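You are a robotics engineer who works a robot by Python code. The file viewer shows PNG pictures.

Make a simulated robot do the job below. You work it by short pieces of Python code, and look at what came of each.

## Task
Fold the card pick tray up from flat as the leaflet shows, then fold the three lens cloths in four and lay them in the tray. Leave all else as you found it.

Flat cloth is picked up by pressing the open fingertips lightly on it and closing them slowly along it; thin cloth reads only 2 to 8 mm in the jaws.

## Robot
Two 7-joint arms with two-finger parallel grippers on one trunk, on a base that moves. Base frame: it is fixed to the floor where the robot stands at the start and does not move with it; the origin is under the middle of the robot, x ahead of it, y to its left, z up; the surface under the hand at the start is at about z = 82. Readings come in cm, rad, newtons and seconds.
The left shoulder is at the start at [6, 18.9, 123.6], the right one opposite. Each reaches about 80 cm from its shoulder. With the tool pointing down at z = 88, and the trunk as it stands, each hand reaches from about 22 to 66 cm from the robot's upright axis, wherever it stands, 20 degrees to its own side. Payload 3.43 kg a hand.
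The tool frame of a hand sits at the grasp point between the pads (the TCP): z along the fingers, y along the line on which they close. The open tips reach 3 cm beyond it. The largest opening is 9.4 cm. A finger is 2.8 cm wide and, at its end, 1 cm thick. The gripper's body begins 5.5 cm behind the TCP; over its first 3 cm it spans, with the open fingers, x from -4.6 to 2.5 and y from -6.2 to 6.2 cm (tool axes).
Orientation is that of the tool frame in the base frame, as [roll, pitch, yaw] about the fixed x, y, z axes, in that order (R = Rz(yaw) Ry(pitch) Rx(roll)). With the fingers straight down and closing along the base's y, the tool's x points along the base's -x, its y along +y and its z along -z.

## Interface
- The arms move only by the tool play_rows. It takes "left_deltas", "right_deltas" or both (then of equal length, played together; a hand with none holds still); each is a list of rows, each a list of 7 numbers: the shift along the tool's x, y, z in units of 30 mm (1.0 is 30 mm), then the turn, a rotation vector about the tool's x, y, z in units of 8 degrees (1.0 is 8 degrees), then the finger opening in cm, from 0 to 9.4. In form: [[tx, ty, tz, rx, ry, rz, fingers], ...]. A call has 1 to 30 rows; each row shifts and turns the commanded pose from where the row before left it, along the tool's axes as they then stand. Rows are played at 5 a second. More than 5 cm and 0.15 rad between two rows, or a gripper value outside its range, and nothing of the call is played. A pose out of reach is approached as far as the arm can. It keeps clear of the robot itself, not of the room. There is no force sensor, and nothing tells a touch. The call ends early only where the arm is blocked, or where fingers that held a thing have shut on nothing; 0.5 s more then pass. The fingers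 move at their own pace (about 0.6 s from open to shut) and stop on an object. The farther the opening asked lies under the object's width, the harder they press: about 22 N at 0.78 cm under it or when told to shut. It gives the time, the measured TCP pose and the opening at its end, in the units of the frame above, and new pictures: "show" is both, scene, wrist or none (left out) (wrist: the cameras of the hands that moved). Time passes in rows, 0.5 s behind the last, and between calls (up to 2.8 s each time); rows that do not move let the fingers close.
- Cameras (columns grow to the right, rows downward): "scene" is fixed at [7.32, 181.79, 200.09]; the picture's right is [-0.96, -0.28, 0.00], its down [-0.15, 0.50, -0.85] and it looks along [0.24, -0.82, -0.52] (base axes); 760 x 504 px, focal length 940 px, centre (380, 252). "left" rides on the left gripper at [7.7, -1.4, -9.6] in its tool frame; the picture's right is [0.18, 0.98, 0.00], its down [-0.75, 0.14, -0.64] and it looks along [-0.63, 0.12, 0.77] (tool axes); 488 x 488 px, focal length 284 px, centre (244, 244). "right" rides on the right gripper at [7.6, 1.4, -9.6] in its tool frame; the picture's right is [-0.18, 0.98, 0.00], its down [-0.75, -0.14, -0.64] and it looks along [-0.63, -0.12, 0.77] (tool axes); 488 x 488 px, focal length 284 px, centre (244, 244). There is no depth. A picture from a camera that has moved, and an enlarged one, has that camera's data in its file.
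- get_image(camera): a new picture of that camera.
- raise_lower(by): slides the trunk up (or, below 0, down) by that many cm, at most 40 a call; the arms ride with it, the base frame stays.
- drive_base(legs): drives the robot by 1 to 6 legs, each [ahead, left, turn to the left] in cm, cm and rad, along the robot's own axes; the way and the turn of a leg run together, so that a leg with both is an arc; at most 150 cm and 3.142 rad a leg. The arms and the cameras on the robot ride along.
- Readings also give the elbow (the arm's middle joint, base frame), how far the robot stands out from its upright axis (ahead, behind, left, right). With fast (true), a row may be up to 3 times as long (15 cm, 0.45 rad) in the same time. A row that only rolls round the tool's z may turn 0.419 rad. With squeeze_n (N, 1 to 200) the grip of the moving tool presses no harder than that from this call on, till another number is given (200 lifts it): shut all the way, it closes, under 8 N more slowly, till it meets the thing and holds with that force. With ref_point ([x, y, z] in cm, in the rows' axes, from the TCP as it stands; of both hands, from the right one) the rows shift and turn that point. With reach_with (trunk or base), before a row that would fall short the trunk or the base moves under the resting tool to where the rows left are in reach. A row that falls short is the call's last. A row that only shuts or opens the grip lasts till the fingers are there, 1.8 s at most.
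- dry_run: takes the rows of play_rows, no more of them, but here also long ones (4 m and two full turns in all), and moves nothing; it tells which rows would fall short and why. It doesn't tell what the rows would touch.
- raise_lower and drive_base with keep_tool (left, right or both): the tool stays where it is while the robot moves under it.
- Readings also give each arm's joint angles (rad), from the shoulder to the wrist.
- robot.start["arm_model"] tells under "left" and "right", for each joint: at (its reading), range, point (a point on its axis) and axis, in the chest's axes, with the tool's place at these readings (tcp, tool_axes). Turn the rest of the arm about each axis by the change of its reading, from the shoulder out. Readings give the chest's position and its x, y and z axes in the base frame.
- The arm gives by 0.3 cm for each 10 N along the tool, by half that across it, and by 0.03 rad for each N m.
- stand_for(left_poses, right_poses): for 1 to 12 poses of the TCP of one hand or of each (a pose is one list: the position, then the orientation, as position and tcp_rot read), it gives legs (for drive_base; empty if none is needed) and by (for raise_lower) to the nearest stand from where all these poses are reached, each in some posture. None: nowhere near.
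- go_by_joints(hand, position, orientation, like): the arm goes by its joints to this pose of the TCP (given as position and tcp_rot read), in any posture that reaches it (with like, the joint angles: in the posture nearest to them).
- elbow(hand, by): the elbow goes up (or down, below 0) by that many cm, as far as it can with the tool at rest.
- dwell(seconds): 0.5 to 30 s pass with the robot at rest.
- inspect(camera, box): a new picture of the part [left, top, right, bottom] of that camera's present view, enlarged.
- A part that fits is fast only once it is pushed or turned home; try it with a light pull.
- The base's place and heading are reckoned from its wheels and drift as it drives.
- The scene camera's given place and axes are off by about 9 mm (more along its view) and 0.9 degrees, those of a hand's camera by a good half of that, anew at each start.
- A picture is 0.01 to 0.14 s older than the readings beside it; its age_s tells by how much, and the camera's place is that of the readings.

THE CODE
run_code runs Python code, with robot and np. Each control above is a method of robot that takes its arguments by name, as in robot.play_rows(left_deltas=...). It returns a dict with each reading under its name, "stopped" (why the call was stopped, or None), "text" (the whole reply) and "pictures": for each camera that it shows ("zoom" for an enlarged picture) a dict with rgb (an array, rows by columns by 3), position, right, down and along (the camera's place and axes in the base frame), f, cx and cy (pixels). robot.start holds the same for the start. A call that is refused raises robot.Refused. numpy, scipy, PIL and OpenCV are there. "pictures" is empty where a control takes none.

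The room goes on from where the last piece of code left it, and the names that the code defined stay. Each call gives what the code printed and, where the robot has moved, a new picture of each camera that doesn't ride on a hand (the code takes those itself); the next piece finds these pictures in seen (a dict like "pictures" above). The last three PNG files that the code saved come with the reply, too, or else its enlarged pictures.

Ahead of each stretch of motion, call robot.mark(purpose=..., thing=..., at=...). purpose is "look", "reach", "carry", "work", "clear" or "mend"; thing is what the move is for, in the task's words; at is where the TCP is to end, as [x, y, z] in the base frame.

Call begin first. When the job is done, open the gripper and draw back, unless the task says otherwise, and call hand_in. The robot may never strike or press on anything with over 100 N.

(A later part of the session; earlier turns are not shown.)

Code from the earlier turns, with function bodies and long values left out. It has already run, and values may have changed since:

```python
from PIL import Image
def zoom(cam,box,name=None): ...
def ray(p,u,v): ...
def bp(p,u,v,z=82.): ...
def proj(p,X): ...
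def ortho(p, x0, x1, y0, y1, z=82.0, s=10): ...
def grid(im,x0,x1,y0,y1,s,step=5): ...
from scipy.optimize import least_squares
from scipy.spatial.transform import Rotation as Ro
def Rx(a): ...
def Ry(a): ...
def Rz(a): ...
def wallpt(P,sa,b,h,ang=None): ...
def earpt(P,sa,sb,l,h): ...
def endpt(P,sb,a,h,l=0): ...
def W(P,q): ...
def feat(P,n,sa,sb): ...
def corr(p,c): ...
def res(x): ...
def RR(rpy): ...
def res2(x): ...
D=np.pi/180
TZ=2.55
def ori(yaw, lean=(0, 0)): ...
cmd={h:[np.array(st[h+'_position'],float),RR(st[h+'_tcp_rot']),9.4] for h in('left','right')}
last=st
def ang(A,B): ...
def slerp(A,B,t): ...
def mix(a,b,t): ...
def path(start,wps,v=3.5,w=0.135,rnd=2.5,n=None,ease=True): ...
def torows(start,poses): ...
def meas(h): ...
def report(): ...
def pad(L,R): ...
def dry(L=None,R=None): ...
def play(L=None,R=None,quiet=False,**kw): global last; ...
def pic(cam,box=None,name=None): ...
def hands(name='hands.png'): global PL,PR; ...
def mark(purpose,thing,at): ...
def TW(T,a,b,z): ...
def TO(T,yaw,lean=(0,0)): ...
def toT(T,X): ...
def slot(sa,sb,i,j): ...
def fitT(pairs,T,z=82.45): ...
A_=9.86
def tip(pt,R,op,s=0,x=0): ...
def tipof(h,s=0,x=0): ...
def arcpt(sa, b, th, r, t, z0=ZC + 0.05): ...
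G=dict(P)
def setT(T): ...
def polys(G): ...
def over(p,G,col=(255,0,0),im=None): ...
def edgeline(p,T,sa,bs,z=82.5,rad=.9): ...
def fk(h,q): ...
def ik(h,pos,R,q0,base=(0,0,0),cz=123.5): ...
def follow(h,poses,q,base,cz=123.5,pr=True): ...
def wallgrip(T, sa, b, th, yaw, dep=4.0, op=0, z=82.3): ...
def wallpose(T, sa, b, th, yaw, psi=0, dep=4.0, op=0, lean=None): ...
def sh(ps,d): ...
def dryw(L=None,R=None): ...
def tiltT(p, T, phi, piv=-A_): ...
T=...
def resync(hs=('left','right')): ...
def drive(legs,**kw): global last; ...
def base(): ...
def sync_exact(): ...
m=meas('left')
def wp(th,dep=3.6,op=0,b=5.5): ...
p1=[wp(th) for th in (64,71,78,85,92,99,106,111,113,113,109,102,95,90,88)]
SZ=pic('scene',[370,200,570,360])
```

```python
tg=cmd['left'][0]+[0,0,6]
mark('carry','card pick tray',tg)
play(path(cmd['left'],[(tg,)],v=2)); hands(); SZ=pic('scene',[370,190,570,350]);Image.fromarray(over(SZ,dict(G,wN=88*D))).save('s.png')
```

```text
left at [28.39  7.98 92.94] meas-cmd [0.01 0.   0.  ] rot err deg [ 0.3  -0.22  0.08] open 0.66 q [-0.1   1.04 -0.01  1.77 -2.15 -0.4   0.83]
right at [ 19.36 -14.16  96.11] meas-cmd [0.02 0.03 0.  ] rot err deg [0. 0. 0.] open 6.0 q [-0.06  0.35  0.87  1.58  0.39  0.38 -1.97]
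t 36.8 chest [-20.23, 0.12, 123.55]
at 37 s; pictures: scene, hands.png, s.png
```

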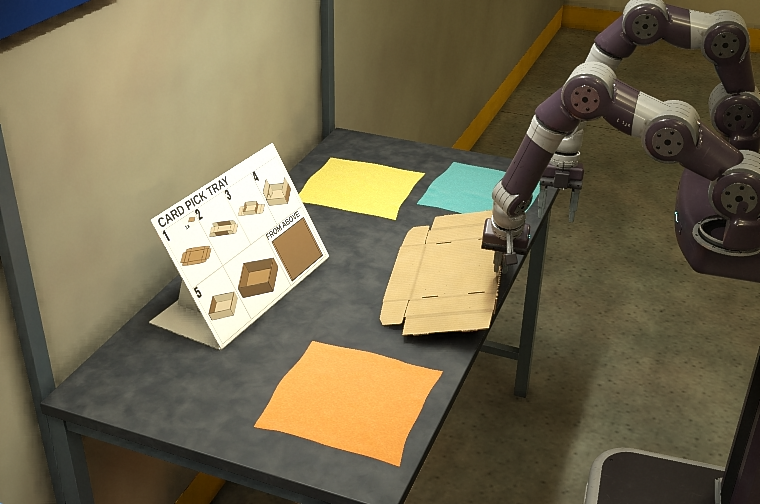

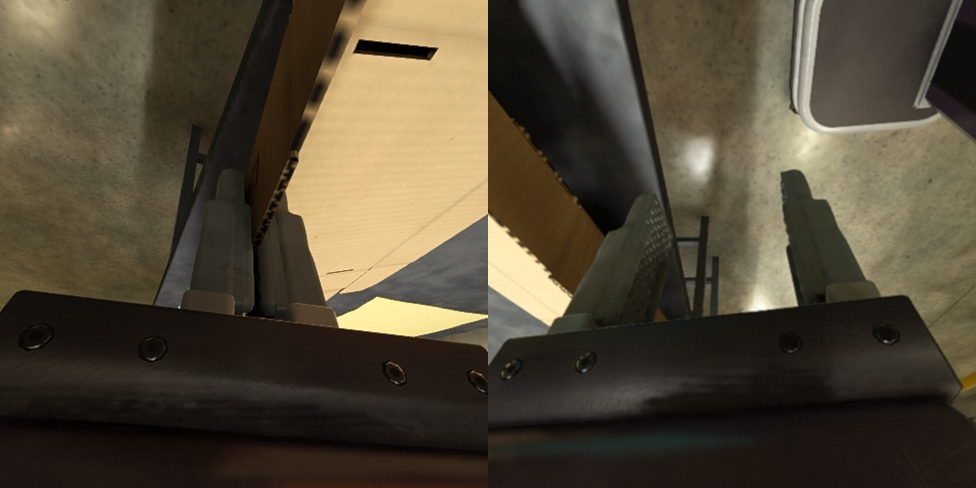

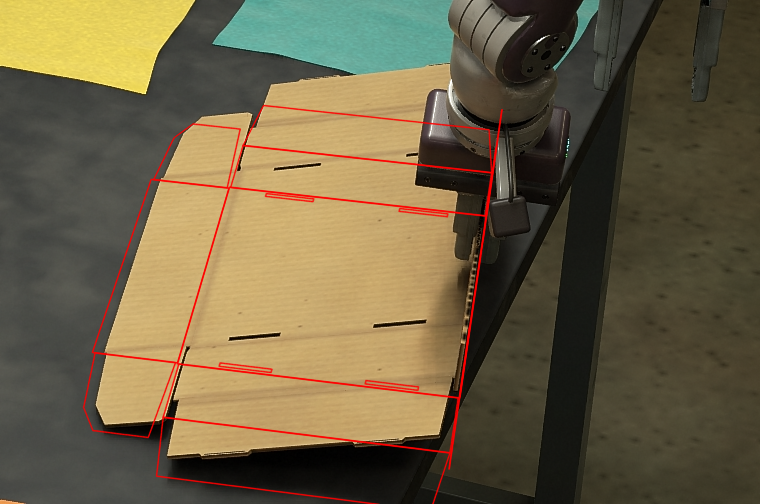

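```python
def W(P,q):
    return Rz(P['yaw'])@Ry(P.get('pit',0))@Rx(P.get('rol',0))@np.array(q,float)+np.array([P['cx'],P['cy'],P['cz']])
def fitG(G,free,obs,prior={}):
    def f(x):
        g=dict(G,**dict(zip(free,x))); r=[]
        for p,n,sa,sb,uv in obs: r+=list(proj(p,W(g,feat(g,n,sa,sb)))-uv)
        for k,(m,s_) in prior.items(): r.append((g[k]-m)/s_)
        return np.array(r)
    s=least_squares(f,[G.get(k,0) for k in free]); sd=np.sqrt(np.diag(np.linalg.pinv(s.jac.T@s.jac)))
    print({k:'%.2f+-%.2f'%((v,e) if k[0]=='c' else (v/D,e/D)) for k,v,e in zip(free,s.x,sd)},'rms %.2f'%np.sqrt(np.mean(s.fun**2)))
    return dict(G,**dict(zip(free,s.x)))
o=[(SZ,'s10',1,1,(229,337)),(SZ,'s00',1,1,(280,333)),(SZ,'s01',1,1,(280,336.5)),(SZ,'s00',-1,1,(374,324)),(SZ,'s10',-1,1,(426,320)),(SZ,'s11',-1,1,(426,324)),(SZ,'s11',1,-1,(275,167)),(SZ,'s01',1,-1,(321,163)),
(SZ,'wc',1,1,(106,353)),(SZ,'e1',1,1,(96,405)),(SZ,'e2',1,1,(105,424)),(SZ,'e2',1,-1,(200,117)),(SZ,'e3',1,-1,(247,113)),(SZ,'ic',1,1,(168,456)),(SZ,'ic',-1,1,(439,434)),(SZ,'ic',1,-1,(270,85)),(SZ,'oc',1,1,(173,401))]
g=fitG(G,['cx','cy','cz','yaw','pit','rol','wF','oL','oR'],o,{'rol':(0,.01),'cy':(2.5,.2)})
Image.fromarray(over(SZ,dict(g,wN=75*D))).save('s.png')
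print([W(g,feat(g,'wc',1,s_)) for s_ in(1,-1)],W(g,[-A_,0,0]))
```

```text
{'cx': '38.81+-0.04', 'cy': '2.35+-0.17', 'cz': '86.25+-0.12', 'yaw': '5.62+-0.07', 'pit': '13.97+-0.21', 'rol': '-0.29+-0.11', 'wF': '1.22+-0.81', 'oL': '0.38+-0.31', 'oR': '0.32+-0.46'} rms 0.75
[array([53.04, 15.89, 82.47]), array([55.44, -8.15, 82.58])] [29.29  1.42 88.63]
at 37 s; pictures: s.png
```

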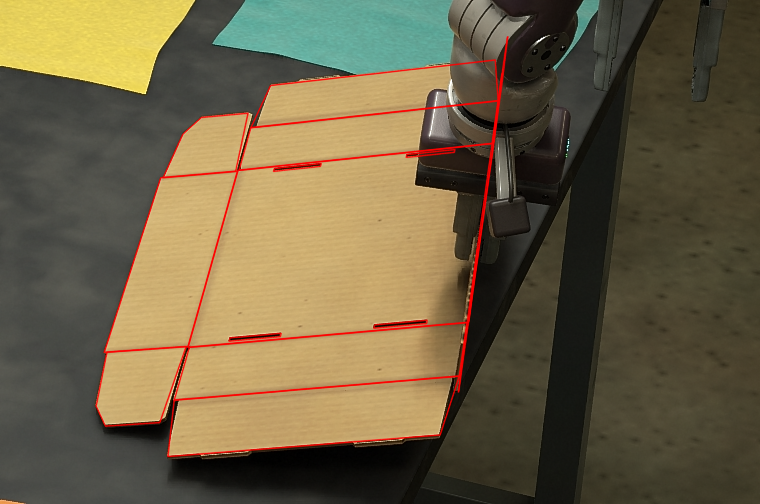

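```python
def up(p,dz): return [p[0]+[0,0,dz],p[1],p[2]]
tg=up(wp(66),6)
mark('look','near side wall of the tray',tg[0])
play([up(wp(th),5.9) for th in(84,77,70,66)]); hands(); SZ=pic('scene',[370,180,570,340],'s.png')
```

```text
left at [26.65  7.85 92.45] meas-cmd [0.06 0.04 0.01] rot err deg [-0.18  0.06  0.05] open 0.66 q [-0.14  0.67  0.65  1.7  -0.61 -0.44 -0.78]
right at [ 19.36 -14.16  96.12] meas-cmd [0.02 0.03 0.01] rot err deg [0. 0. 0.] open 6.0 q [-0.06  0.35  0.86  1.58  0.38  0.38 -1.97]
t 38.0 chest [-20.26, 0.11, 123.4]
at 38 s; pictures: scene, hands.png, s.png
```

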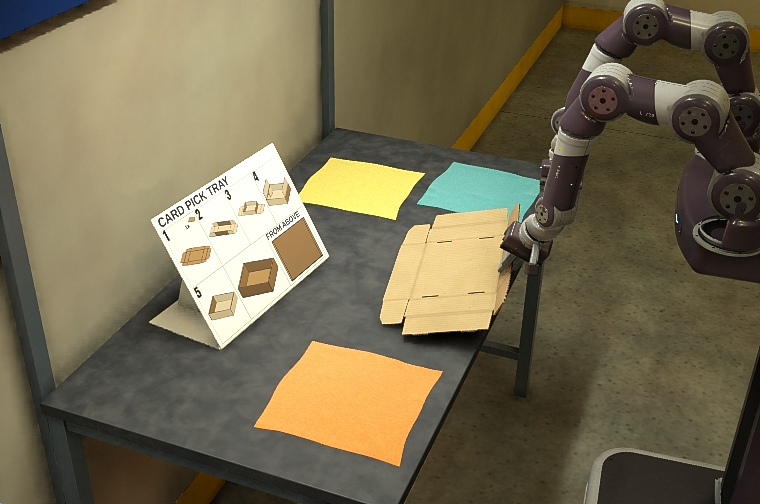

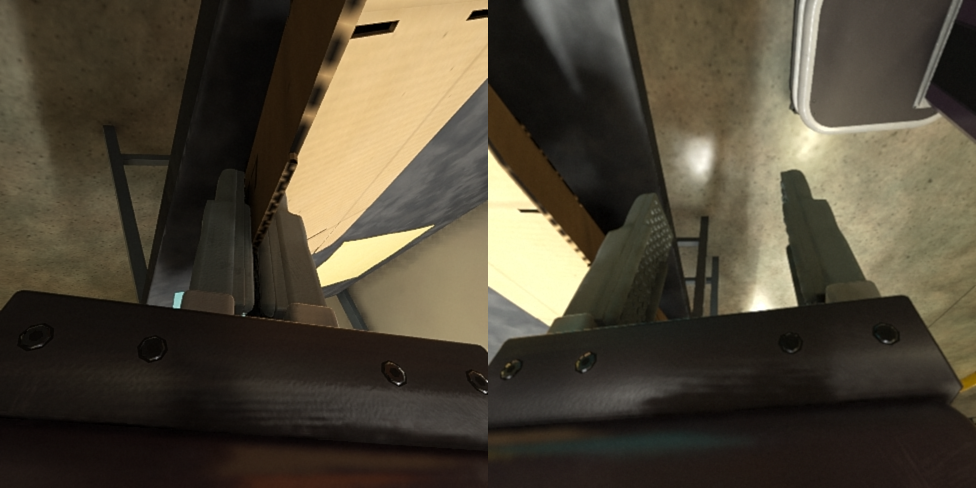

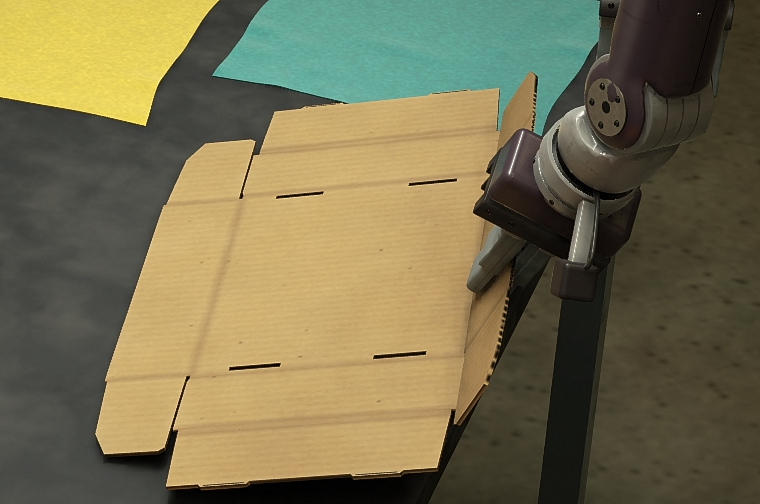

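```python
o=[(SZ,'s10',1,1,(229,367)),(SZ,'s00',1,1,(280,363.5)),(SZ,'s01',1,1,(280,367)),(SZ,'s00',-1,1,(374,355)),(SZ,'s10',-1,1,(426,351)),(SZ,'s11',-1,1,(426,355)),(SZ,'s11',1,-1,(276,196)),(SZ,'s01',1,-1,(323,191.5)),(SZ,'s01',-1,-1,(409,183)),(SZ,'s11',-1,-1,(457,178.5)),
(SZ,'wc',1,1,(105,381)),(SZ,'wc',1,-1,(164,205)),(SZ,'e1',1,1,(95,433)),(SZ,'e2',1,1,(105,452)),(SZ,'e2',1,-1,(203,143)),(SZ,'e3',1,-1,(251,139)),(SZ,'ic',1,1,(167,486)),(SZ,'ic',-1,1,(438,467)),(SZ,'ic',1,-1,(274,111)),(SZ,'ic',-1,-1,(499,88)),(SZ,'oc',1,1,(172,430)),(SZ,'e2',-1,-1,(530,72)),(SZ,'e3',-1,-1,(503,112))]
g=fitG(dict(g,wN=52*D),['cx','cy','cz','yaw','pit','rol','wF','oL','oR','wN'],o,{'rol':(0,.01),'cy':(2.4,.2)})
Image.fromarray(over(SZ,g)).save('s.png')
print([W(g,feat(g,'wc',1,s_)) for s_ in(1,-1)],W(g,[-A_,0,0]))
```

```text
{'cx': '38.77+-0.04', 'cy': '2.16+-0.16', 'cz': '86.28+-0.11', 'yaw': '5.15+-0.06', 'pit': '13.49+-0.16', 'rol': '-0.65+-0.09', 'wF': '1.23+-0.67', 'oL': '0.24+-0.30', 'oR': '0.77+-0.33', 'wN': '54.86+-1.16'} rms 1.02
[array([53.12, 15.58, 82.56]), array([55.36, -8.48, 82.83])] [29.22  1.3  88.58]
at 38 s; pictures: s.png
```

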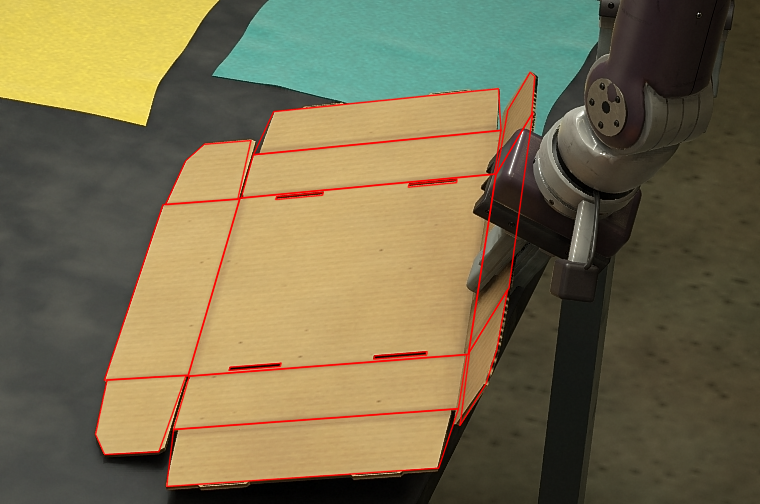

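```python
p1=[up(wp(th),5.9) for th in(62,55,48,42,39)]
mark('look','near side wall of the tray',p1[-1][0])
dry(p1); play(p1); hands(); SZ=pic('scene',[370,180,570,340],'s.png')
```

```text
5 rows: every row is in reach
left at [24.87  7.69 90.9 ] meas-cmd [ 0.04  0.05 -0.07] rot err deg [ 0.09  0.2  -0.11] open 0.66 q [-0.23  0.67  1.03  1.6  -0.1  -1.1  -1.32]
right at [ 19.35 -14.17  96.12] meas-cmd [0.01 0.02 0.01] rot err deg [0. 0. 0.] open 6.0 q [-0.06  0.35  0.86  1.58  0.38  0.38 -1.97]
t 39.4 chest [-20.27, 0.1, 123.4]
at 39 s; pictures: scene, hands.png, s.png
```

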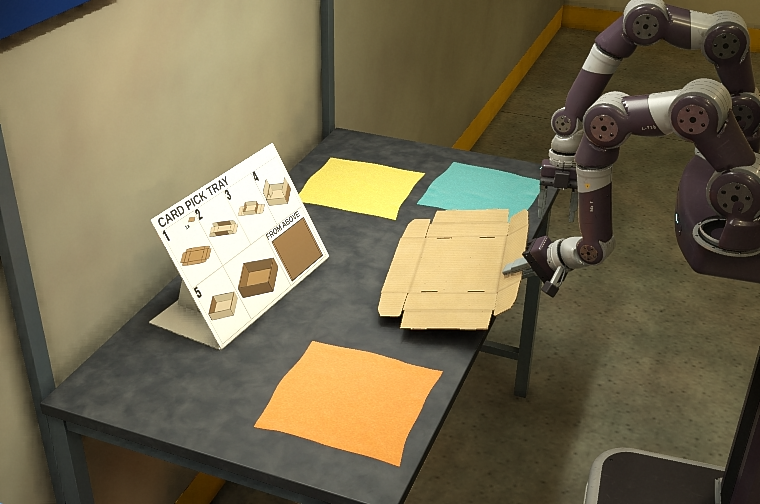

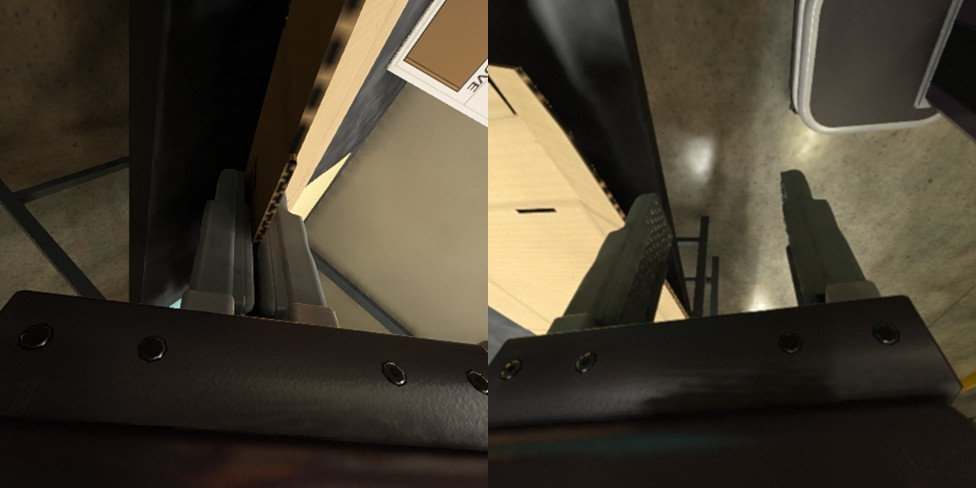

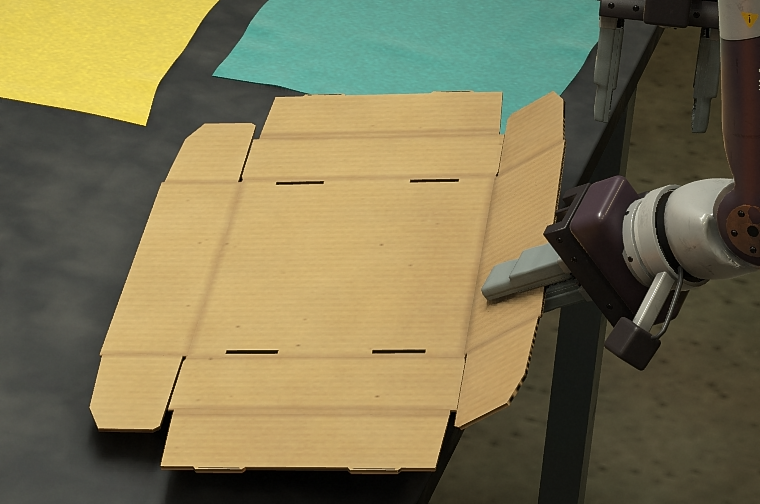

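```python
o=[(SZ,'s10',1,1,(226,350.5)),(SZ,'s00',1,1,(278,350.5)),(SZ,'s01',1,1,(278,354)),(SZ,'s00',-1,1,(373,350)),(SZ,'s10',-1,1,(425,349.5)),(SZ,'s11',-1,1,(425,353)),(SZ,'s11',1,-1,(276,182)),(SZ,'s01',1,-1,(324,181)),(SZ,'s01',-1,-1,(411,179.5)),(SZ,'s11',-1,-1,(459,178.5)),
(SZ,'wc',1,1,(100,355)),(SZ,'wc',1,-1,(162,182)),(SZ,'e1',1,1,(90,408)),(SZ,'e2',1,1,(99,427)),(SZ,'e2',1,-1,(205,124)),(SZ,'e3',1,-1,(251,123)),(SZ,'ic',1,1,(161,466)),(SZ,'ic',-1,1,(436,468)),(SZ,'ic',1,-1,(275,97)),(SZ,'ic',-1,-1,(502,92)),(SZ,'oc',1,1,(168,409)),(SZ,'e2',-1,-1,(554,91)),(SZ,'e3',-1,-1,(511,115)),(SZ,'e2',-1,1,(508,401))]
g=fitG(dict(g,wN=30*D),['cx','cy','cz','yaw','pit','rol','wF','oL','oR','wN'],o,{'rol':(0,.01),'cy':(2.3,.2)})
print([W(g,feat(g,'wc',1,s_)) for s_ in(1,-1)],W(g,[-A_,0,0]))
```

```text
{'cx': '38.83+-0.03', 'cy': '2.10+-0.16', 'cz': '86.94+-0.10', 'yaw': '4.70+-0.05', 'pit': '8.69+-0.16', 'rol': '-0.39+-0.08', 'wF': '0.77+-0.67', 'oL': '-0.04+-0.29', 'oR': '0.40+-0.32', 'wN': '32.66+-0.90'} rms 0.65
[array([53.54, 15.43, 84.54]), array([55.55, -8.65, 84.7 ])] [29.12  1.3  88.43]
at 39 s; pictures: none, as the robot has not moved
```

```python
def wpT(T,th,dz=-.45,op=0):
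    p=wallpose(T,-1,5.5,th,-90,20,dep=3.6,op=op); p[0]=p[0]+[0,0,dz]; return p
Te=(38.5,2.6,174.5)
keysL=[wpT(T,55,3.0),wpT(T,80,0.2),wpT(T,95)]
for f,th in((.1,105),(.2,115),(.3,122),(.4,128),(.5,132),(.6,135),(.7,137),(.8,138),(.9,138),(1,138)):
    keysL.append(wpT(tuple(np.array(T)*(1-f)+np.array(Te)*f),th))
pL=path(cmd['left'],keysL,v=3,w=.14,rnd=1)
Tn=(Te[0],Te[1],Te[2]-180)
def wpR(T,th,dep=3.6,op=0,dz=-.38,b=-6):
    p=wallpose(T,-1,b,th,90,-22,dep=dep,op=op); p[0]=p[0]+[0,0,dz]; return p
Rw=[np.array([14,-19,94.]),TO(Tn,90,(-45,-15)),3.]
pR=path(cmd['right'],[((17,-19,96),TO(Tn,90,(-22,0))),Rw],n=12)
print(len(pL)); dry(pL,pR)
follow('left',keysL[::2],np.array(last['left_joint angles']),base())
Lw=[np.array([34,16,97.]),TO(Tn,30,(-20,0)),6.]
print(dryw(keysL+[Lw]*9,[pR[5],pR[-1]]+[pR[-1]]*12+[wpR(Tn,30,-2.5,3),wpR(Tn,5,-.8,3),wpR(Tn,0),wpR(Tn,40),wpR(Tn,70),wpR(Tn,90),wpR(Tn,110),wpR(Tn,120)]))
```

```text
30
30 rows: right hand would fall short: row 6, 7, 8, 9, 10, 11, 12 (row 6: joint 2, 3 at its end (1 is at the shoulder); short by 0.4 cm and 0.035 rad; another posture of the arm reaches the last pose; with reach_with the robot looks for a place from which the rows are in reach)
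  [25.79  7.73 89.36] q [-0.18  0.73  0.82  1.63 -0.28 -0.73 -1.13] err 0.00 elbow [31.92 14.2   8.79] wrist [ 34.34  13.78 -18.37]
  [28.97  8.04 86.87] q [-0.08  1.11  0.32  1.3  -2.41 -0.56  1.12] err 0.00 elbow [36.16 16.49  5.92] wrist [ 50.18  15.38 -17.44]
  [28.82  2.51 86.48] q [-0.12  1.16  0.4   1.14 -2.22 -0.71  1.67] err 0.00 elbow [36.06 15.14  3.25] wrist [ 50.9   13.3  -19.56]
  [30.74 -2.22 85.93] q [-0.18  1.11  0.6   1.06 -1.59 -0.66  1.73] err 0.00 elbow [34.83 13.67  1.54] wrist [ 47.72  11.35 -22.38]
  [34.54 -5.49 85.55] q [-0.33  1.07  0.77  0.97 -0.68 -0.56  1.52] err 0.00 elbow [32.61  9.64  0.07] wrist [ 44.15   5.67 -24.32]
  [39.49 -6.34 85.37] q [-0.51  1.26  0.54  0.92  0.48 -0.5   1.03] err 0.00 elbow [31.83  4.39 -1.99] wrist [ 44.29  -2.54 -25.23]
  [44.2  -4.35 85.37] q [-0.58  1.7   0.1   0.53  1.79 -0.7   0.13] err 0.00 elbow [31.26  2.25 -9.05] wrist [ 49.64  -9.76 -25.23]
right hand would fall short: row 1, 2, 3, 4, 5, 6, 7, 8, 9, 10, 11, 12, 13, 14, 15, 16, 17, 18, 19, 22 (row 1: joint 2, 3 at its end (1 is at the shoulder); short by 0.5 cm and 0.052 rad; another posture of the arm reaches the last pose; with reach_with the robot looks for a place from which the rows are in reach)
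at 39 s; pictures: scene
```

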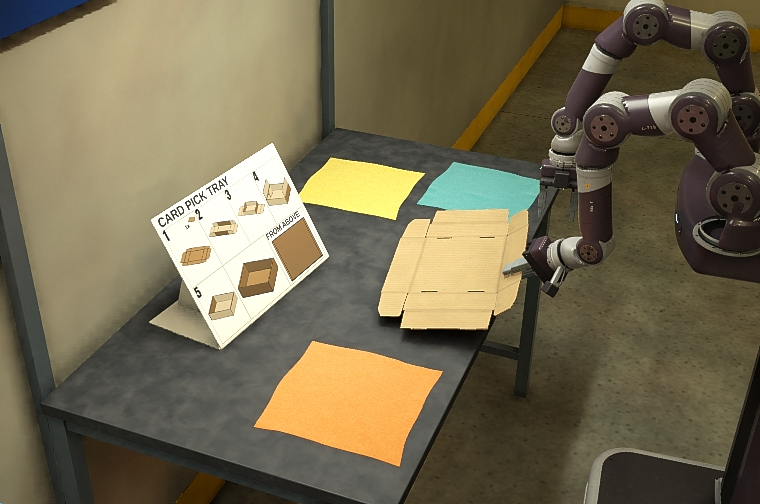

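```python
pR=path(cmd['right'],[((14,-24,95),TO(Tn,90,(-8,-10)),3.)],n=10)
r=dry(pL,pR)
if r.get('every row is in reach') is not None or 'every row' in r['text']:
    mark('carry','card pick tray',pL[-1][0])
    play(pL,pR); hands(); SZ=pic('scene',[370,190,570,350]); setT(Te); Image.fromarray(over(SZ,dict(G,wN=138*D))).save('s.png')
```

```text
30 rows: every row is in reach
left at [44.19 -4.29 85.49] meas-cmd [-0.01  0.06  0.12] rot err deg [ 0.17  0.08 -0.01] open 0.67 q [-0.58  1.8  -0.21  0.81  1.72 -0.69  0.23]
right at [ 14.04 -23.96  95.02] meas-cmd [0.04 0.04 0.02] rot err deg [ 0.06 -0.04 -0.09] open 3.17 q [ 0.31 -0.05  1.37  1.53  0.81  0.28 -2.57]
t 46.5 chest [-20.26, -0.0, 123.4]
at 47 s; pictures: scene, hands.png, s.png
```

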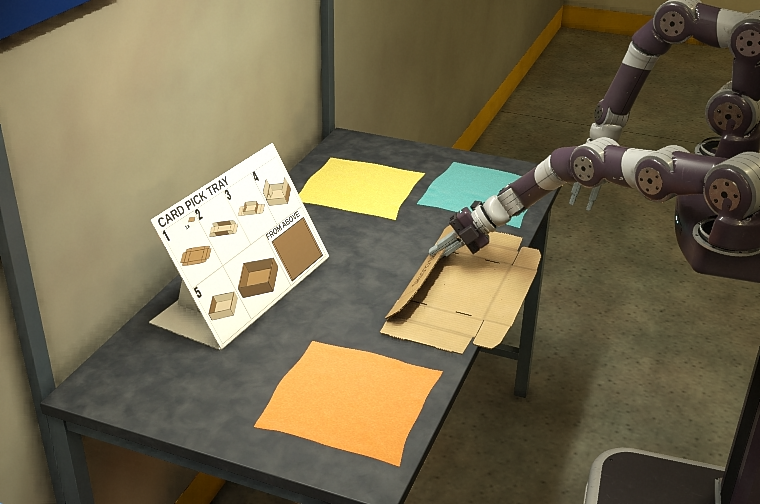

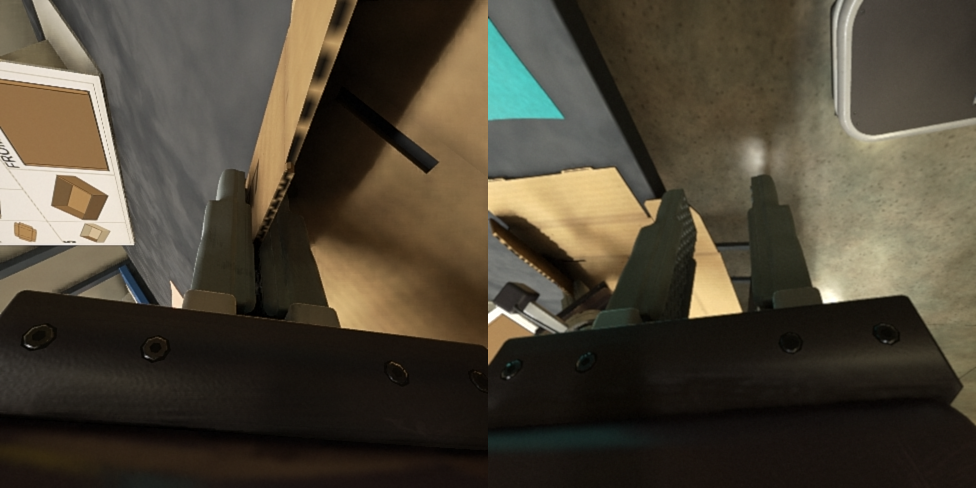

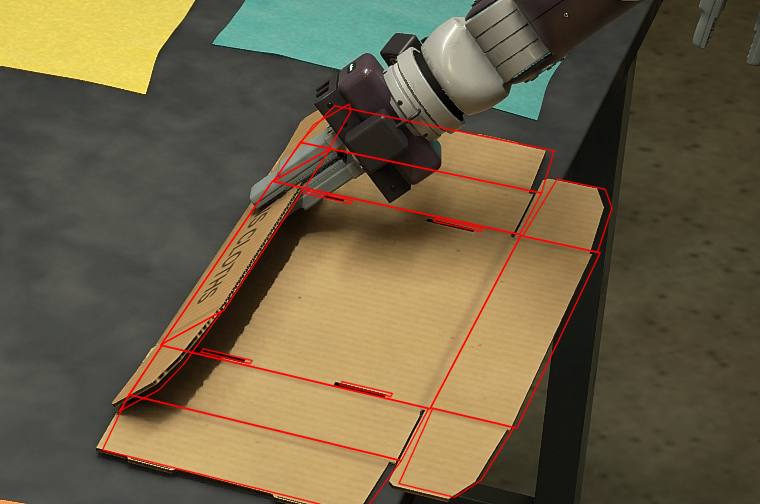

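```python
c=cmd['left']; ny=-c[1][:,1]; print(ny)
p1=[[c[0]+ny*(o-.66)/2-c[1][:,2]*k,c[1],o] for o,k in((1.5,.1),(2.6,.3),(3.8,.6),(5,.9),(6.2,1.2),(7.2,1.5))]
Lw=[np.array([33,6,97.]),c[1],7.2]
Lw[1]=Rz(-40*D)@slerp(c[1],ori(85),.35)
p1+=path(p1[-1],[(p1[-1][0]+[-3,0,4],),Lw])
mark('clear','side wall of the tray',Lw[0])
r=dry(p1)
if 'every row' in r['text']:
    play(p1); hands(); SZ=pic('scene',[370,190,570,360],'s.png')
```

```text
[ 0.67 -0.06  0.74]
15 rows: every row is in reach
left at [33.06  6.16 97.06] meas-cmd [0.06 0.16 0.06] rot err deg [ 0.12 -0.08 -0.26] open 7.15 q [-0.23  0.88  0.11  1.89 -0.23 -0.32  1.35]
right at [ 14.01 -23.92  95.04] meas-cmd [0.01 0.08 0.04] rot err deg [ 0.06 -0.04 -0.09] open 3.17 q [ 0.31 -0.06  1.37  1.53  0.81  0.28 -2.57]
t 50.0 chest [-20.29, 0.07, 123.38]
at 50 s; pictures: scene, hands.png, s.png
```

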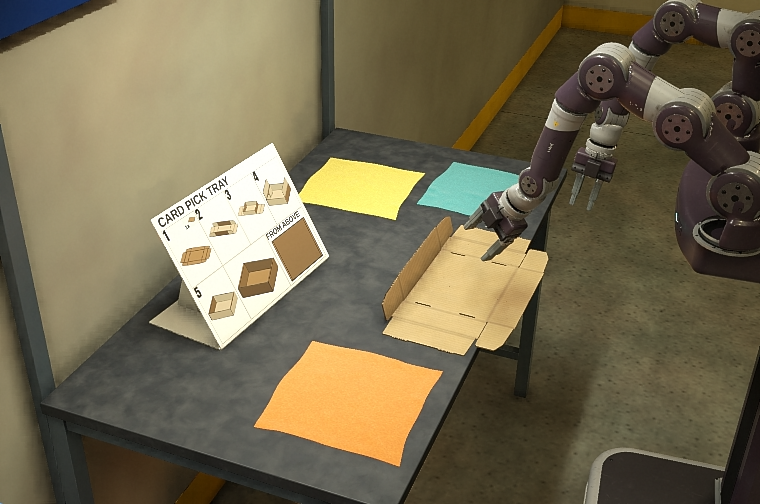

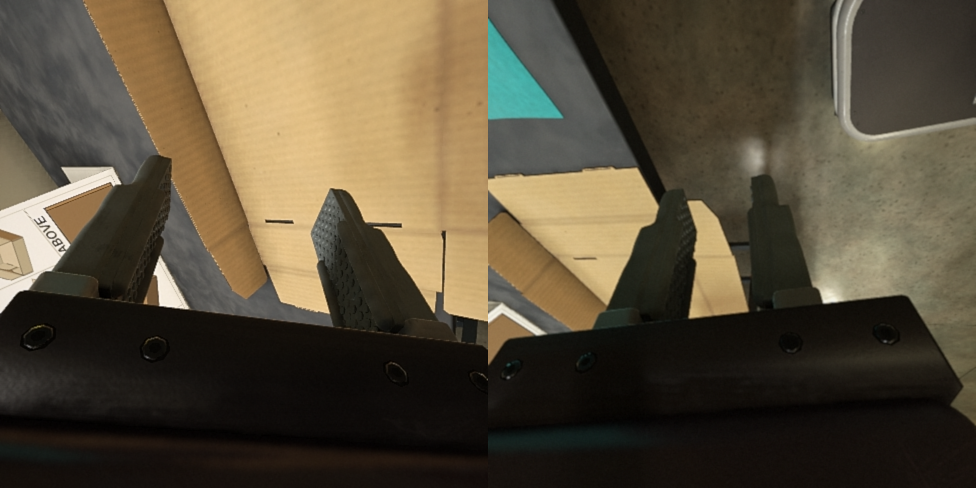

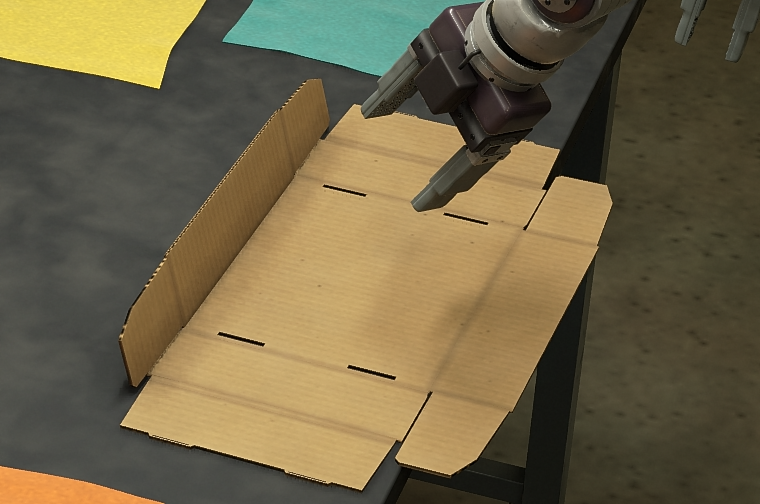

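```python
G.update(cx=39,cy=2.6,yaw=-7*D,cz=82.45,pit=0,rol=0,wF=70*D,wN=0)
o=[(SZ,'s10',1,1,(219.5,332)),(SZ,'s00',1,1,(265,343)),(SZ,'s01',1,1,(263,346)),(SZ,'s00',-1,1,(349.5,365)),(SZ,'s10',-1,1,(396,376.5)),(SZ,'s11',-1,1,(394,380)),(SZ,'s11',1,-1,(324,184)),(SZ,'s01',1,-1,(366,194)),(SZ,'s01',-1,-1,(445,212)),(SZ,'s11',-1,-1,(488,222)),
(SZ,'ic',1,1,(120,424)),(SZ,'ic',-1,1,(362,486)),(SZ,'ic',-1,-1,(559,149)),(SZ,'wc',-1,1,(514,411)),(SZ,'wc',-1,-1,(599,247)),(SZ,'e2',-1,1,(451,471)),(SZ,'e2',-1,-1,(608,185)),
(SZ,'e2',1,1,(123,338)),(SZ,'e1',1,1,(133,305)),(SZ,'e3',1,1,(136,383)),(SZ,'e2',1,-1,(321,80)),(SZ,'e1',1,-1,(307,79)),(SZ,'wc',1,-1,(278,110)),(SZ,'wc',1,1,(167,255))]
G=fitG(G,['cx','cy','yaw','wF'],o)
T=(G['cx'],G['cy'],G['yaw']/D)
Image.fromarray(over(SZ,G)).save('s.png'); Image.fromarray(np.hstack([over(PL,G),over(PR,G)])).save('hands.png')
def tabx(y): return 20.98+(y+64.57)*(33.74-20.98)/(71.86+64.57)
for b in(-9,-6,0,6): e=TW(T,-15.94,b,0); print(b,e,tabx(e[1])-e[0])
```

```text
{'cx': '37.66+-0.02', 'cy': '3.02+-0.03', 'yaw': '-7.01+-0.05', 'wF': '77.16+-0.44'} rms 1.43
-9 [20.74 -3.96  0.  ] 5.909300691731271
-6 [21.11 -0.99  0.  ] 5.821649385451067
0 [21.84  4.97  0.  ] 5.646346772890659
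6 [22.57 10.92  0.  ] 5.471044160330258
at 50 s; pictures: s.png, hands.png
```

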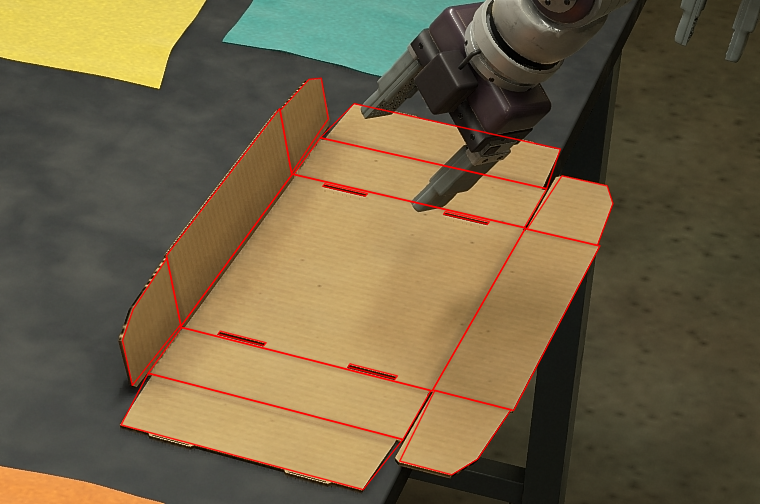

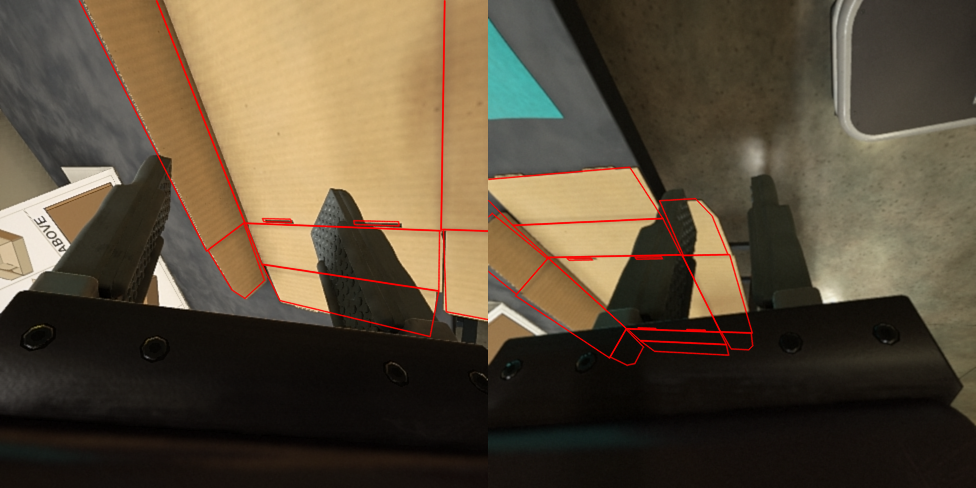

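```python
def wpR(T,th,dep=3.6,op=0,dz=-.38,b=-7):
    p=wallpose(T,-1,b,th,90,-20,dep=dep,op=op); p[0]=p[0]+[0,0,dz]; return p
preR=wpR(T,15,-2.2,5.5)
q=follow('right',[preR,wpR(T,15),wpR(T,45),wpR(T,70),wpR(T,90),wpR(T,110),wpR(T,122)],np.array([-.4,1.3,.9,1.2,.2,-1.6,-1.4]),base())
qpre,e=ik('right',preR[0],preR[1],np.array([-.4,1.3,.9,1.2,.2,-1.6,-1.4]),base())
Lw=[np.array([27,19,97.]),ori(0),0.]
pL=path(cmd['left'],[Lw]); dry(pL)
def eul(R): return [float(x) for x in Ro.from_matrix(R).as_euler('xyz')]
print(robot.stand_for(right_poses=[list(map(float,p[0]))+eul(p[1]) for p in [preR,wpR(T,15),wpR(T,90),wpR(T,122)]])['text'])
pR=path(cmd['right'],[((14,-15,94),TO(T,90,(-30,-5)),4.),preR],rnd=4); print(dryw([Lw],pR[::2]+[preR,wpR(T,15),wpR(T,45),wpR(T,70),wpR(T,90),wpR(T,110),wpR(T,122)]))
```

```text
[16.64 -2.32 84.69] q [-0.79  1.31  0.91  1.39  0.53 -1.73 -1.24] err 0.00 elbow [24.08 -0.51 -8.13] wrist [ 17.67  -7.01 -33.82]
  [22.2  -3.01 83.19] q [-0.57  1.38  0.78  1.33  0.32 -1.66 -1.37] err 0.00 elbow [28.34 -4.33 -8.75] wrist [ 23.23  -7.66 -35.32]
  [23.38 -3.15 85.41] q [-0.42  1.03  0.69  1.67  0.05 -1.08 -1.22] err 0.00 elbow [32.11 -7.13  2.63] wrist [ 29.37  -8.38 -24.46]
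  [25.12 -3.37 86.6 ] q [-0.29  0.93  0.51  1.65 -0.45 -0.45 -0.77] err 0.00 elbow [ 33.6  -10.7    8.07] wrist [ 38.09  -9.39 -18.8 ]
  [26.76 -3.57 86.95] q [-0.21  1.13  0.18  1.56 -2.01 -0.37  0.81] err 0.00 elbow [ 35.72 -12.57   7.75] wrist [ 46.28 -10.34 -17.29]
  [28.43 -3.77 86.7 ] q [-0.15  1.3   0.2   1.05 -2.59 -0.91  1.49] err 0.00 elbow [ 36.83 -14.06   1.9 ] wrist [ 54.49 -11.3  -18.69]
  [29.35 -3.89 86.28] q [-0.13  1.56  0.17  0.56 -2.66 -1.34  1.69] err 0.00 elbow [ 36.57 -14.81  -5.68] wrist [ 59.01 -11.83 -20.87]
9 rows: left hand would fall short: row 7, 8, 9 (row 7: joint 7 at its end (1 is at the shoulder); short by 1.5 cm and 0.122 rad; another posture of the arm reaches the last pose; with reach_with the robot looks for a place from which the rows are in reach)
legs: [[15.0, 0.0, 0.0]]
by: 0.0
left hand would fall short: row 1, 2, 3, 4, 5, 6, 7, 8, 9, 10, 11, 12, 13 (row 1: joint 7 at its end (1 is at the shoulder); short by 4.0 cm and 0.314 rad; another posture of the arm reaches the last pose; with reach_with the robot looks for a place from which the rows are in reach)
right hand would fall short: row 2, 3, 4, 5, 6, 7, 8, 9, 10, 13 (row 2: joint 2, 3, 7 at its end (1 is at the shoulder); short by 3.6 cm
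at 50 s; pictures: scene
```

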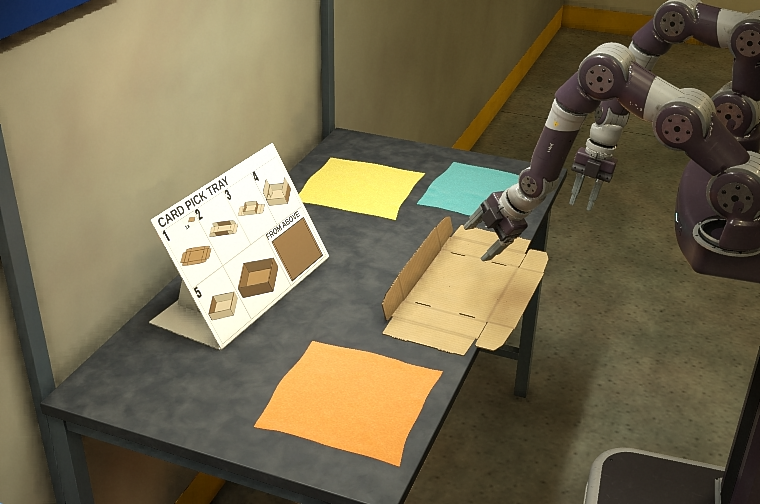

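```python
def jpath(h,q1):
    q0=np.array(last[h+'_joint angles']); b=base(); cz=last['chest position'][2]
    for t in np.linspace(0,1,7):
        p,R,_=fk(h,q0*(1-t)+q1*t); p=Rz(b[2])@p+[b[0],b[1],cz]; R=Rz(b[2])@R
        print('  %.2f'%t,p,'tip',p+R[:,2]*3,'z',R[:,2])
qL,e=ik('left',Lw[0],Lw[1],np.array([0,.7,.6,1.4,0,.5,0]),base()); print(qL,e); jpath('left',qL)
print(qpre); jpath('right',qpre)
```

```text
[ 0.01  0.59  0.62  1.41 -0.    0.52 -0.  ] 1.0943710511102104e-05
  0.00 [32.87  6.13 97.18] tip [34.41  5.54 94.67] z [ 0.51 -0.2  -0.84]
  0.17 [32.66  8.92 96.66] tip [34.02  8.55 94.01] z [ 0.45 -0.12 -0.88]
  0.33 [32.08 11.52 96.33] tip [33.21 11.32 93.55] z [ 0.37 -0.07 -0.92]
  0.50 [31.16 13.85 96.17] tip [32.03 13.79 93.3 ] z [ 0.29 -0.02 -0.96]
  0.67 [29.97 15.89 96.21] tip [30.56 15.9  93.27] z [ 0.2   0.   -0.98]
  0.83 [28.56 17.61 96.44] tip [28.86 17.64 93.46] z [ 0.1   0.01 -1.  ]
  1.00 [27.   19.   96.88] tip [27.   19.   93.88] z [-0. -0. -1.]
[-0.79  1.31  0.91  1.39  0.53 -1.73 -1.24]
  0.00 [ 13.96 -23.9   95.19] tip [ 14.44 -23.43  92.26] z [ 0.16  0.16 -0.97]
  0.17 [ 16.21 -23.76  91.25] tip [ 16.82 -23.96  88.32] z [ 0.2  -0.07 -0.98]
  0.33 [ 18.82 -22.3   88.37] tip [ 19.84 -22.99  85.63] z [ 0.34 -0.23 -0.91]
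  0.50 [ 21.11 -19.04  86.42] tip [ 22.72 -19.93  84.05] z [ 0.54 -0.3  -0.79]
  0.67 [ 22.07 -14.07  85.23] tip [ 24.3  -14.76  83.35] z [ 0.74 -0.23 -0.63]
  0.83 [20.76 -8.07 84.65] tip [23.45 -8.19 83.33] z [ 0.9  -0.04 -0.44]
  1.00 [16.64 -2.32 84.57] tip [19.47 -1.64 83.84] z [ 0.94  0.23 -0.24]
at 50 s; pictures: none, as the robot has not moved
```

```python
def gbj(h,p,like):
    global last
    r=robot.go_by_joints(hand=h,position=[float(x) for x in p[0]],orientation=eul(p[1]),like=[float(x) for x in like]); last=r
    cmd[h]=[np.array(p[0],float),p[1],cmd[h][2]]; print(r['stopped']); report()
mid=wpR(T,42,-8.5,3.); mid[0]=mid[0]+[0,-8,0]
qm,e=ik('right',mid[0],mid[1],np.array([-.4,.6,.9,1.6,.1,-1.,-1.3]),base()); print(mid[0],qm,e); jpath('right',qm)
mark('clear','side wall of the tray',Lw[0])
gbj('left',Lw,qL)
mark('reach','second side wall of the tray',preR[0])
gbj('right',mid,qm)
pR=path(cmd['right'],[preR]); print(dryw(None,pR+[wpR(T,15),wpR(T,45),wpR(T,70),wpR(T,90),wpR(T,110),wpR(T,122)]))
```

```text
[ 14.29 -10.03  93.32] [-0.26  0.64  1.04  2.   -0.06 -1.42 -1.31] 0.00014215070337329248
  0.00 [ 13.96 -23.9   95.19] tip [ 14.44 -23.43  92.26] z [ 0.16  0.16 -0.97]
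  0.17 [ 13.02 -25.1   92.67] tip [ 13.5  -25.22  89.71] z [ 0.16 -0.04 -0.99]
  0.33 [ 13.39 -25.27  91.35] tip [ 14.13 -25.79  88.49] z [ 0.25 -0.17 -0.95]
  0.50 [ 14.53 -23.76  90.87] tip [ 15.72 -24.39  88.19] z [ 0.4  -0.21 -0.89]
  0.67 [ 15.58 -20.39  91.01] tip [ 17.25 -20.79  88.55] z [ 0.56 -0.13 -0.82]
  0.83 [ 15.67 -15.54  91.75] tip [ 17.7  -15.44  89.55] z [ 0.68  0.03 -0.73]
  1.00 [ 14.29 -10.03  93.2 ] tip [16.49 -9.27 91.31] z [ 0.73  0.25 -0.63]
None
left at [27.04 19.04 97.04] meas-cmd [0.04 0.04 0.04] rot err deg [-0.21 -0.17  0.02] open 7.15 q [ 0.01  0.87  0.03  1.81  0.01  0.42 -0.01]
right at [ 13.99 -23.89  95.01] meas-cmd [-0.01  0.11  0.01] rot err deg [ 0.06 -0.04 -0.09] open 3.17 q [ 0.31 -0.06  1.37  1.53  0.81  0.28 -2.57]
t 52.3 chest [-20.28, 0.11, 123.39]
None
left at [27.04 19.08 97.03] meas-cmd [0.04 0.08 0.03] rot err deg [-0.21 -0.17  0.02] open 7.15 q [ 0.01  0.85  0.1   1.77  0.01  0.42 -0.01]
right at [14.27 -9.99 93.36] meas-cmd [-0.02  0.04  0.04] rot err deg [-0.06  0.05  0.13] open 3.17 q [-0.26  0.62  1.07  1.98 -0.06 -1.41 -1.31]
t 54.9 chest [-20.28, 0.16, 123.75]
right hand would fall short: row 1, 2, 3 (row 1: the arm would meet the robot's body; short by 0.6 cm and 0.017 rad; another posture of the arm reaches the last pose; with reach_with the robot looks for a place from which the rows are in reach)
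at 55 s; pictures: scene
```

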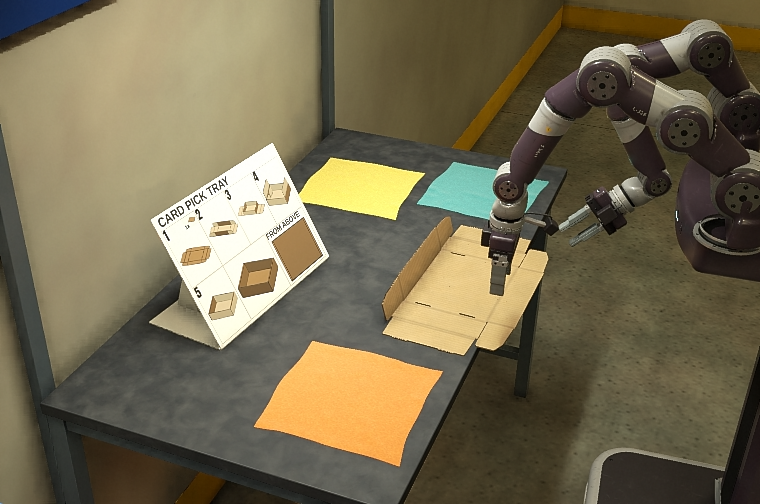

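```python
via=[np.array([16.3,-6,87.5]),cmd['right'][1],4.5]
pR=path(cmd['right'],[via,preR],rnd=3)
t=dryw(None,pR+[wpR(T,15),wpR(T,45),wpR(T,70),wpR(T,90),wpR(T,110),wpR(T,122)]); print(t)
for p in pR: print(p[0],'upper tip',p[0]+p[1]@[0,-p[2]/2,3],'lower',p[0]+p[1]@[0,p[2]/2,3])
if 'every row' in t:
    play(R=pR); hands(); SZ=pic('scene',[440,200,600,340],'s.png')
    Image.fromarray(over(PR,G)).save('h.png')
```

```text
every row is in reach
[14.7  -9.22 92.14] upper tip [18.   -8.59 91.48] lower [15.8  -8.32 89.03]
[15.51 -7.59 89.79] upper tip [19.01 -6.98 89.36] lower [16.42 -6.66 86.45]
[16.17 -5.81 87.6 ] upper tip [19.88 -5.23 87.64] lower [17.12 -4.89 84.08]
[16.42 -4.59 86.43] upper tip [20.2  -4.02 87.05] lower [17.67 -3.71 82.88]
[16.51 -3.67 85.72] upper tip [20.25 -3.09 86.86] lower [18.11 -2.83 82.2 ]
[16.6  -2.77 85.03] upper tip [20.22 -2.18 86.7 ] lower [18.54 -1.98 81.59]
[16.64 -2.32 84.69] upper tip [20.17 -1.72 86.61] lower [18.76 -1.55 81.3 ]
left at [27.03 19.1  96.98] meas-cmd [ 0.03  0.1  -0.02] rot err deg [-0.21 -0.17  0.02] open 7.15 q [ 0.01  0.85  0.1   1.77  0.01  0.42 -0.01]
right at [16.59 -2.28 84.76] meas-cmd [-0.05  0.04  0.07] rot err deg [0.   0.09 0.07] open 5.38 q [-0.79  1.24  1.06  1.27  0.53 -1.69 -1.26]
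t 56.8 chest [-20.28, 0.21, 123.75]
at 57 s; pictures: scene, hands.png, s.png, h.png
```

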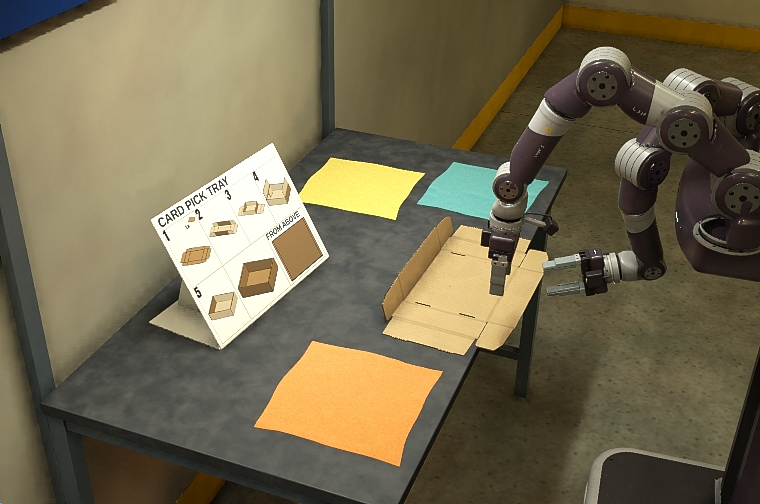

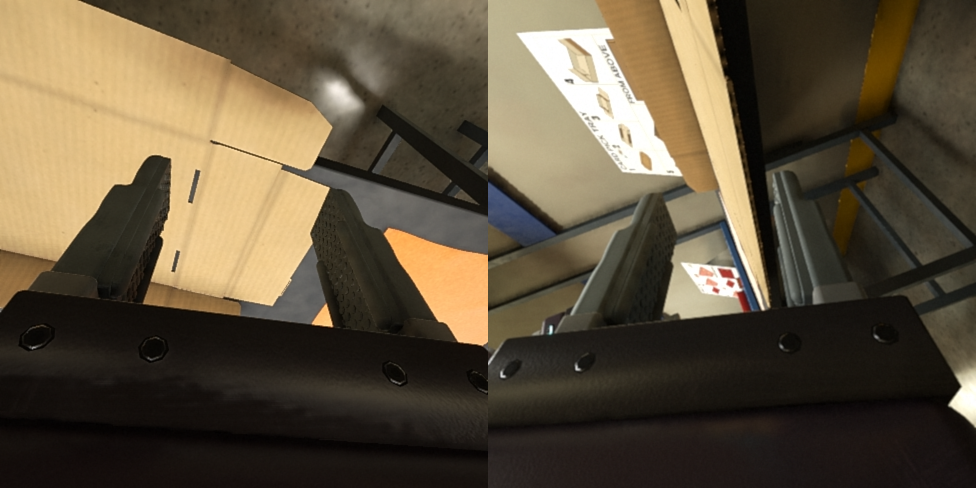

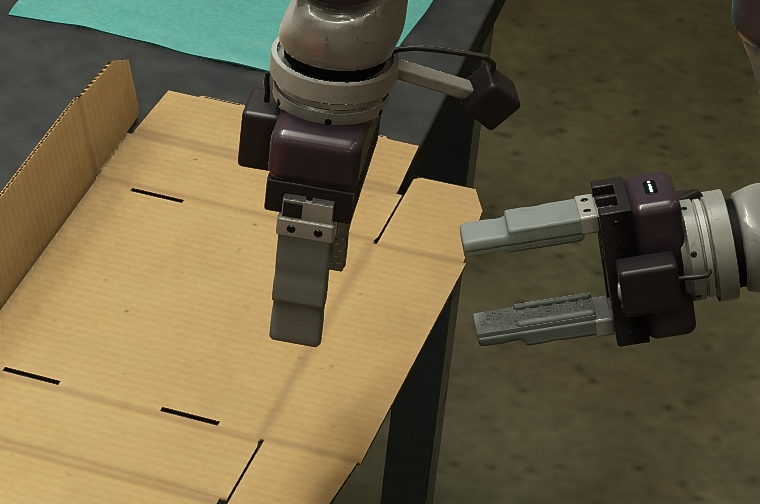

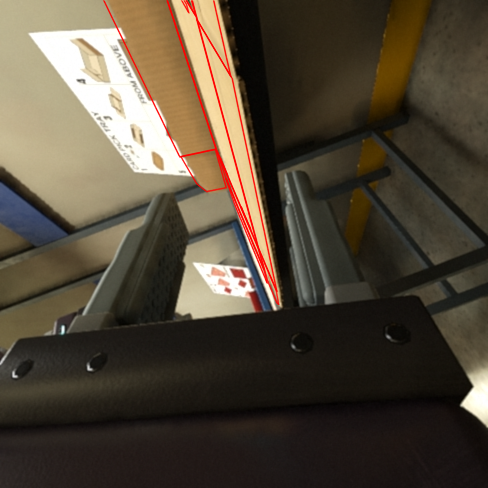

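```python
dz=-.48
pR=path(cmd['right'],[wpR(T,15,op=5.4,dz=dz)],v=2)+[wpR(T,15,op=o,dz=dz) for o in(3.8,2.2,0)]
if play(R=pR,quiet=True):
    print(last['right_opening'])
    mark('work','second side wall of the tray',wpR(T,122,dz=dz)[0])
    pR=[wpR(T,th,dz=dz) for th in [19]+list(np.arange(26,119,7.5))+[121,123]]
    r=dry(None,pR)
    if 'every row' in r['text']: play(R=pR)
hands(); SZ=pic('scene',[370,190,570,360]); Image.fromarray(over(SZ,dict(G,wN=123*D))).save('s.png')
```

```text
0.69
16 rows: every row is in reach
left at [27.01 19.05 97.01] meas-cmd [0.01 0.05 0.01] rot err deg [-0.21 -0.17  0.02] open 7.15 q [ 0.01  0.84  0.1   1.77  0.01  0.42 -0.01]
right at [29.63 -4.06 86.27] meas-cmd [ 0.21 -0.16  0.13] rot err deg [-0.34 -0.13  0.04] open 0.67 q [-0.13  1.77 -0.29  0.83 -2.66 -1.33  1.68]
t 62.8 chest [-20.19, 0.15, 123.77]
at 63 s; pictures: scene, hands.png, s.png
```

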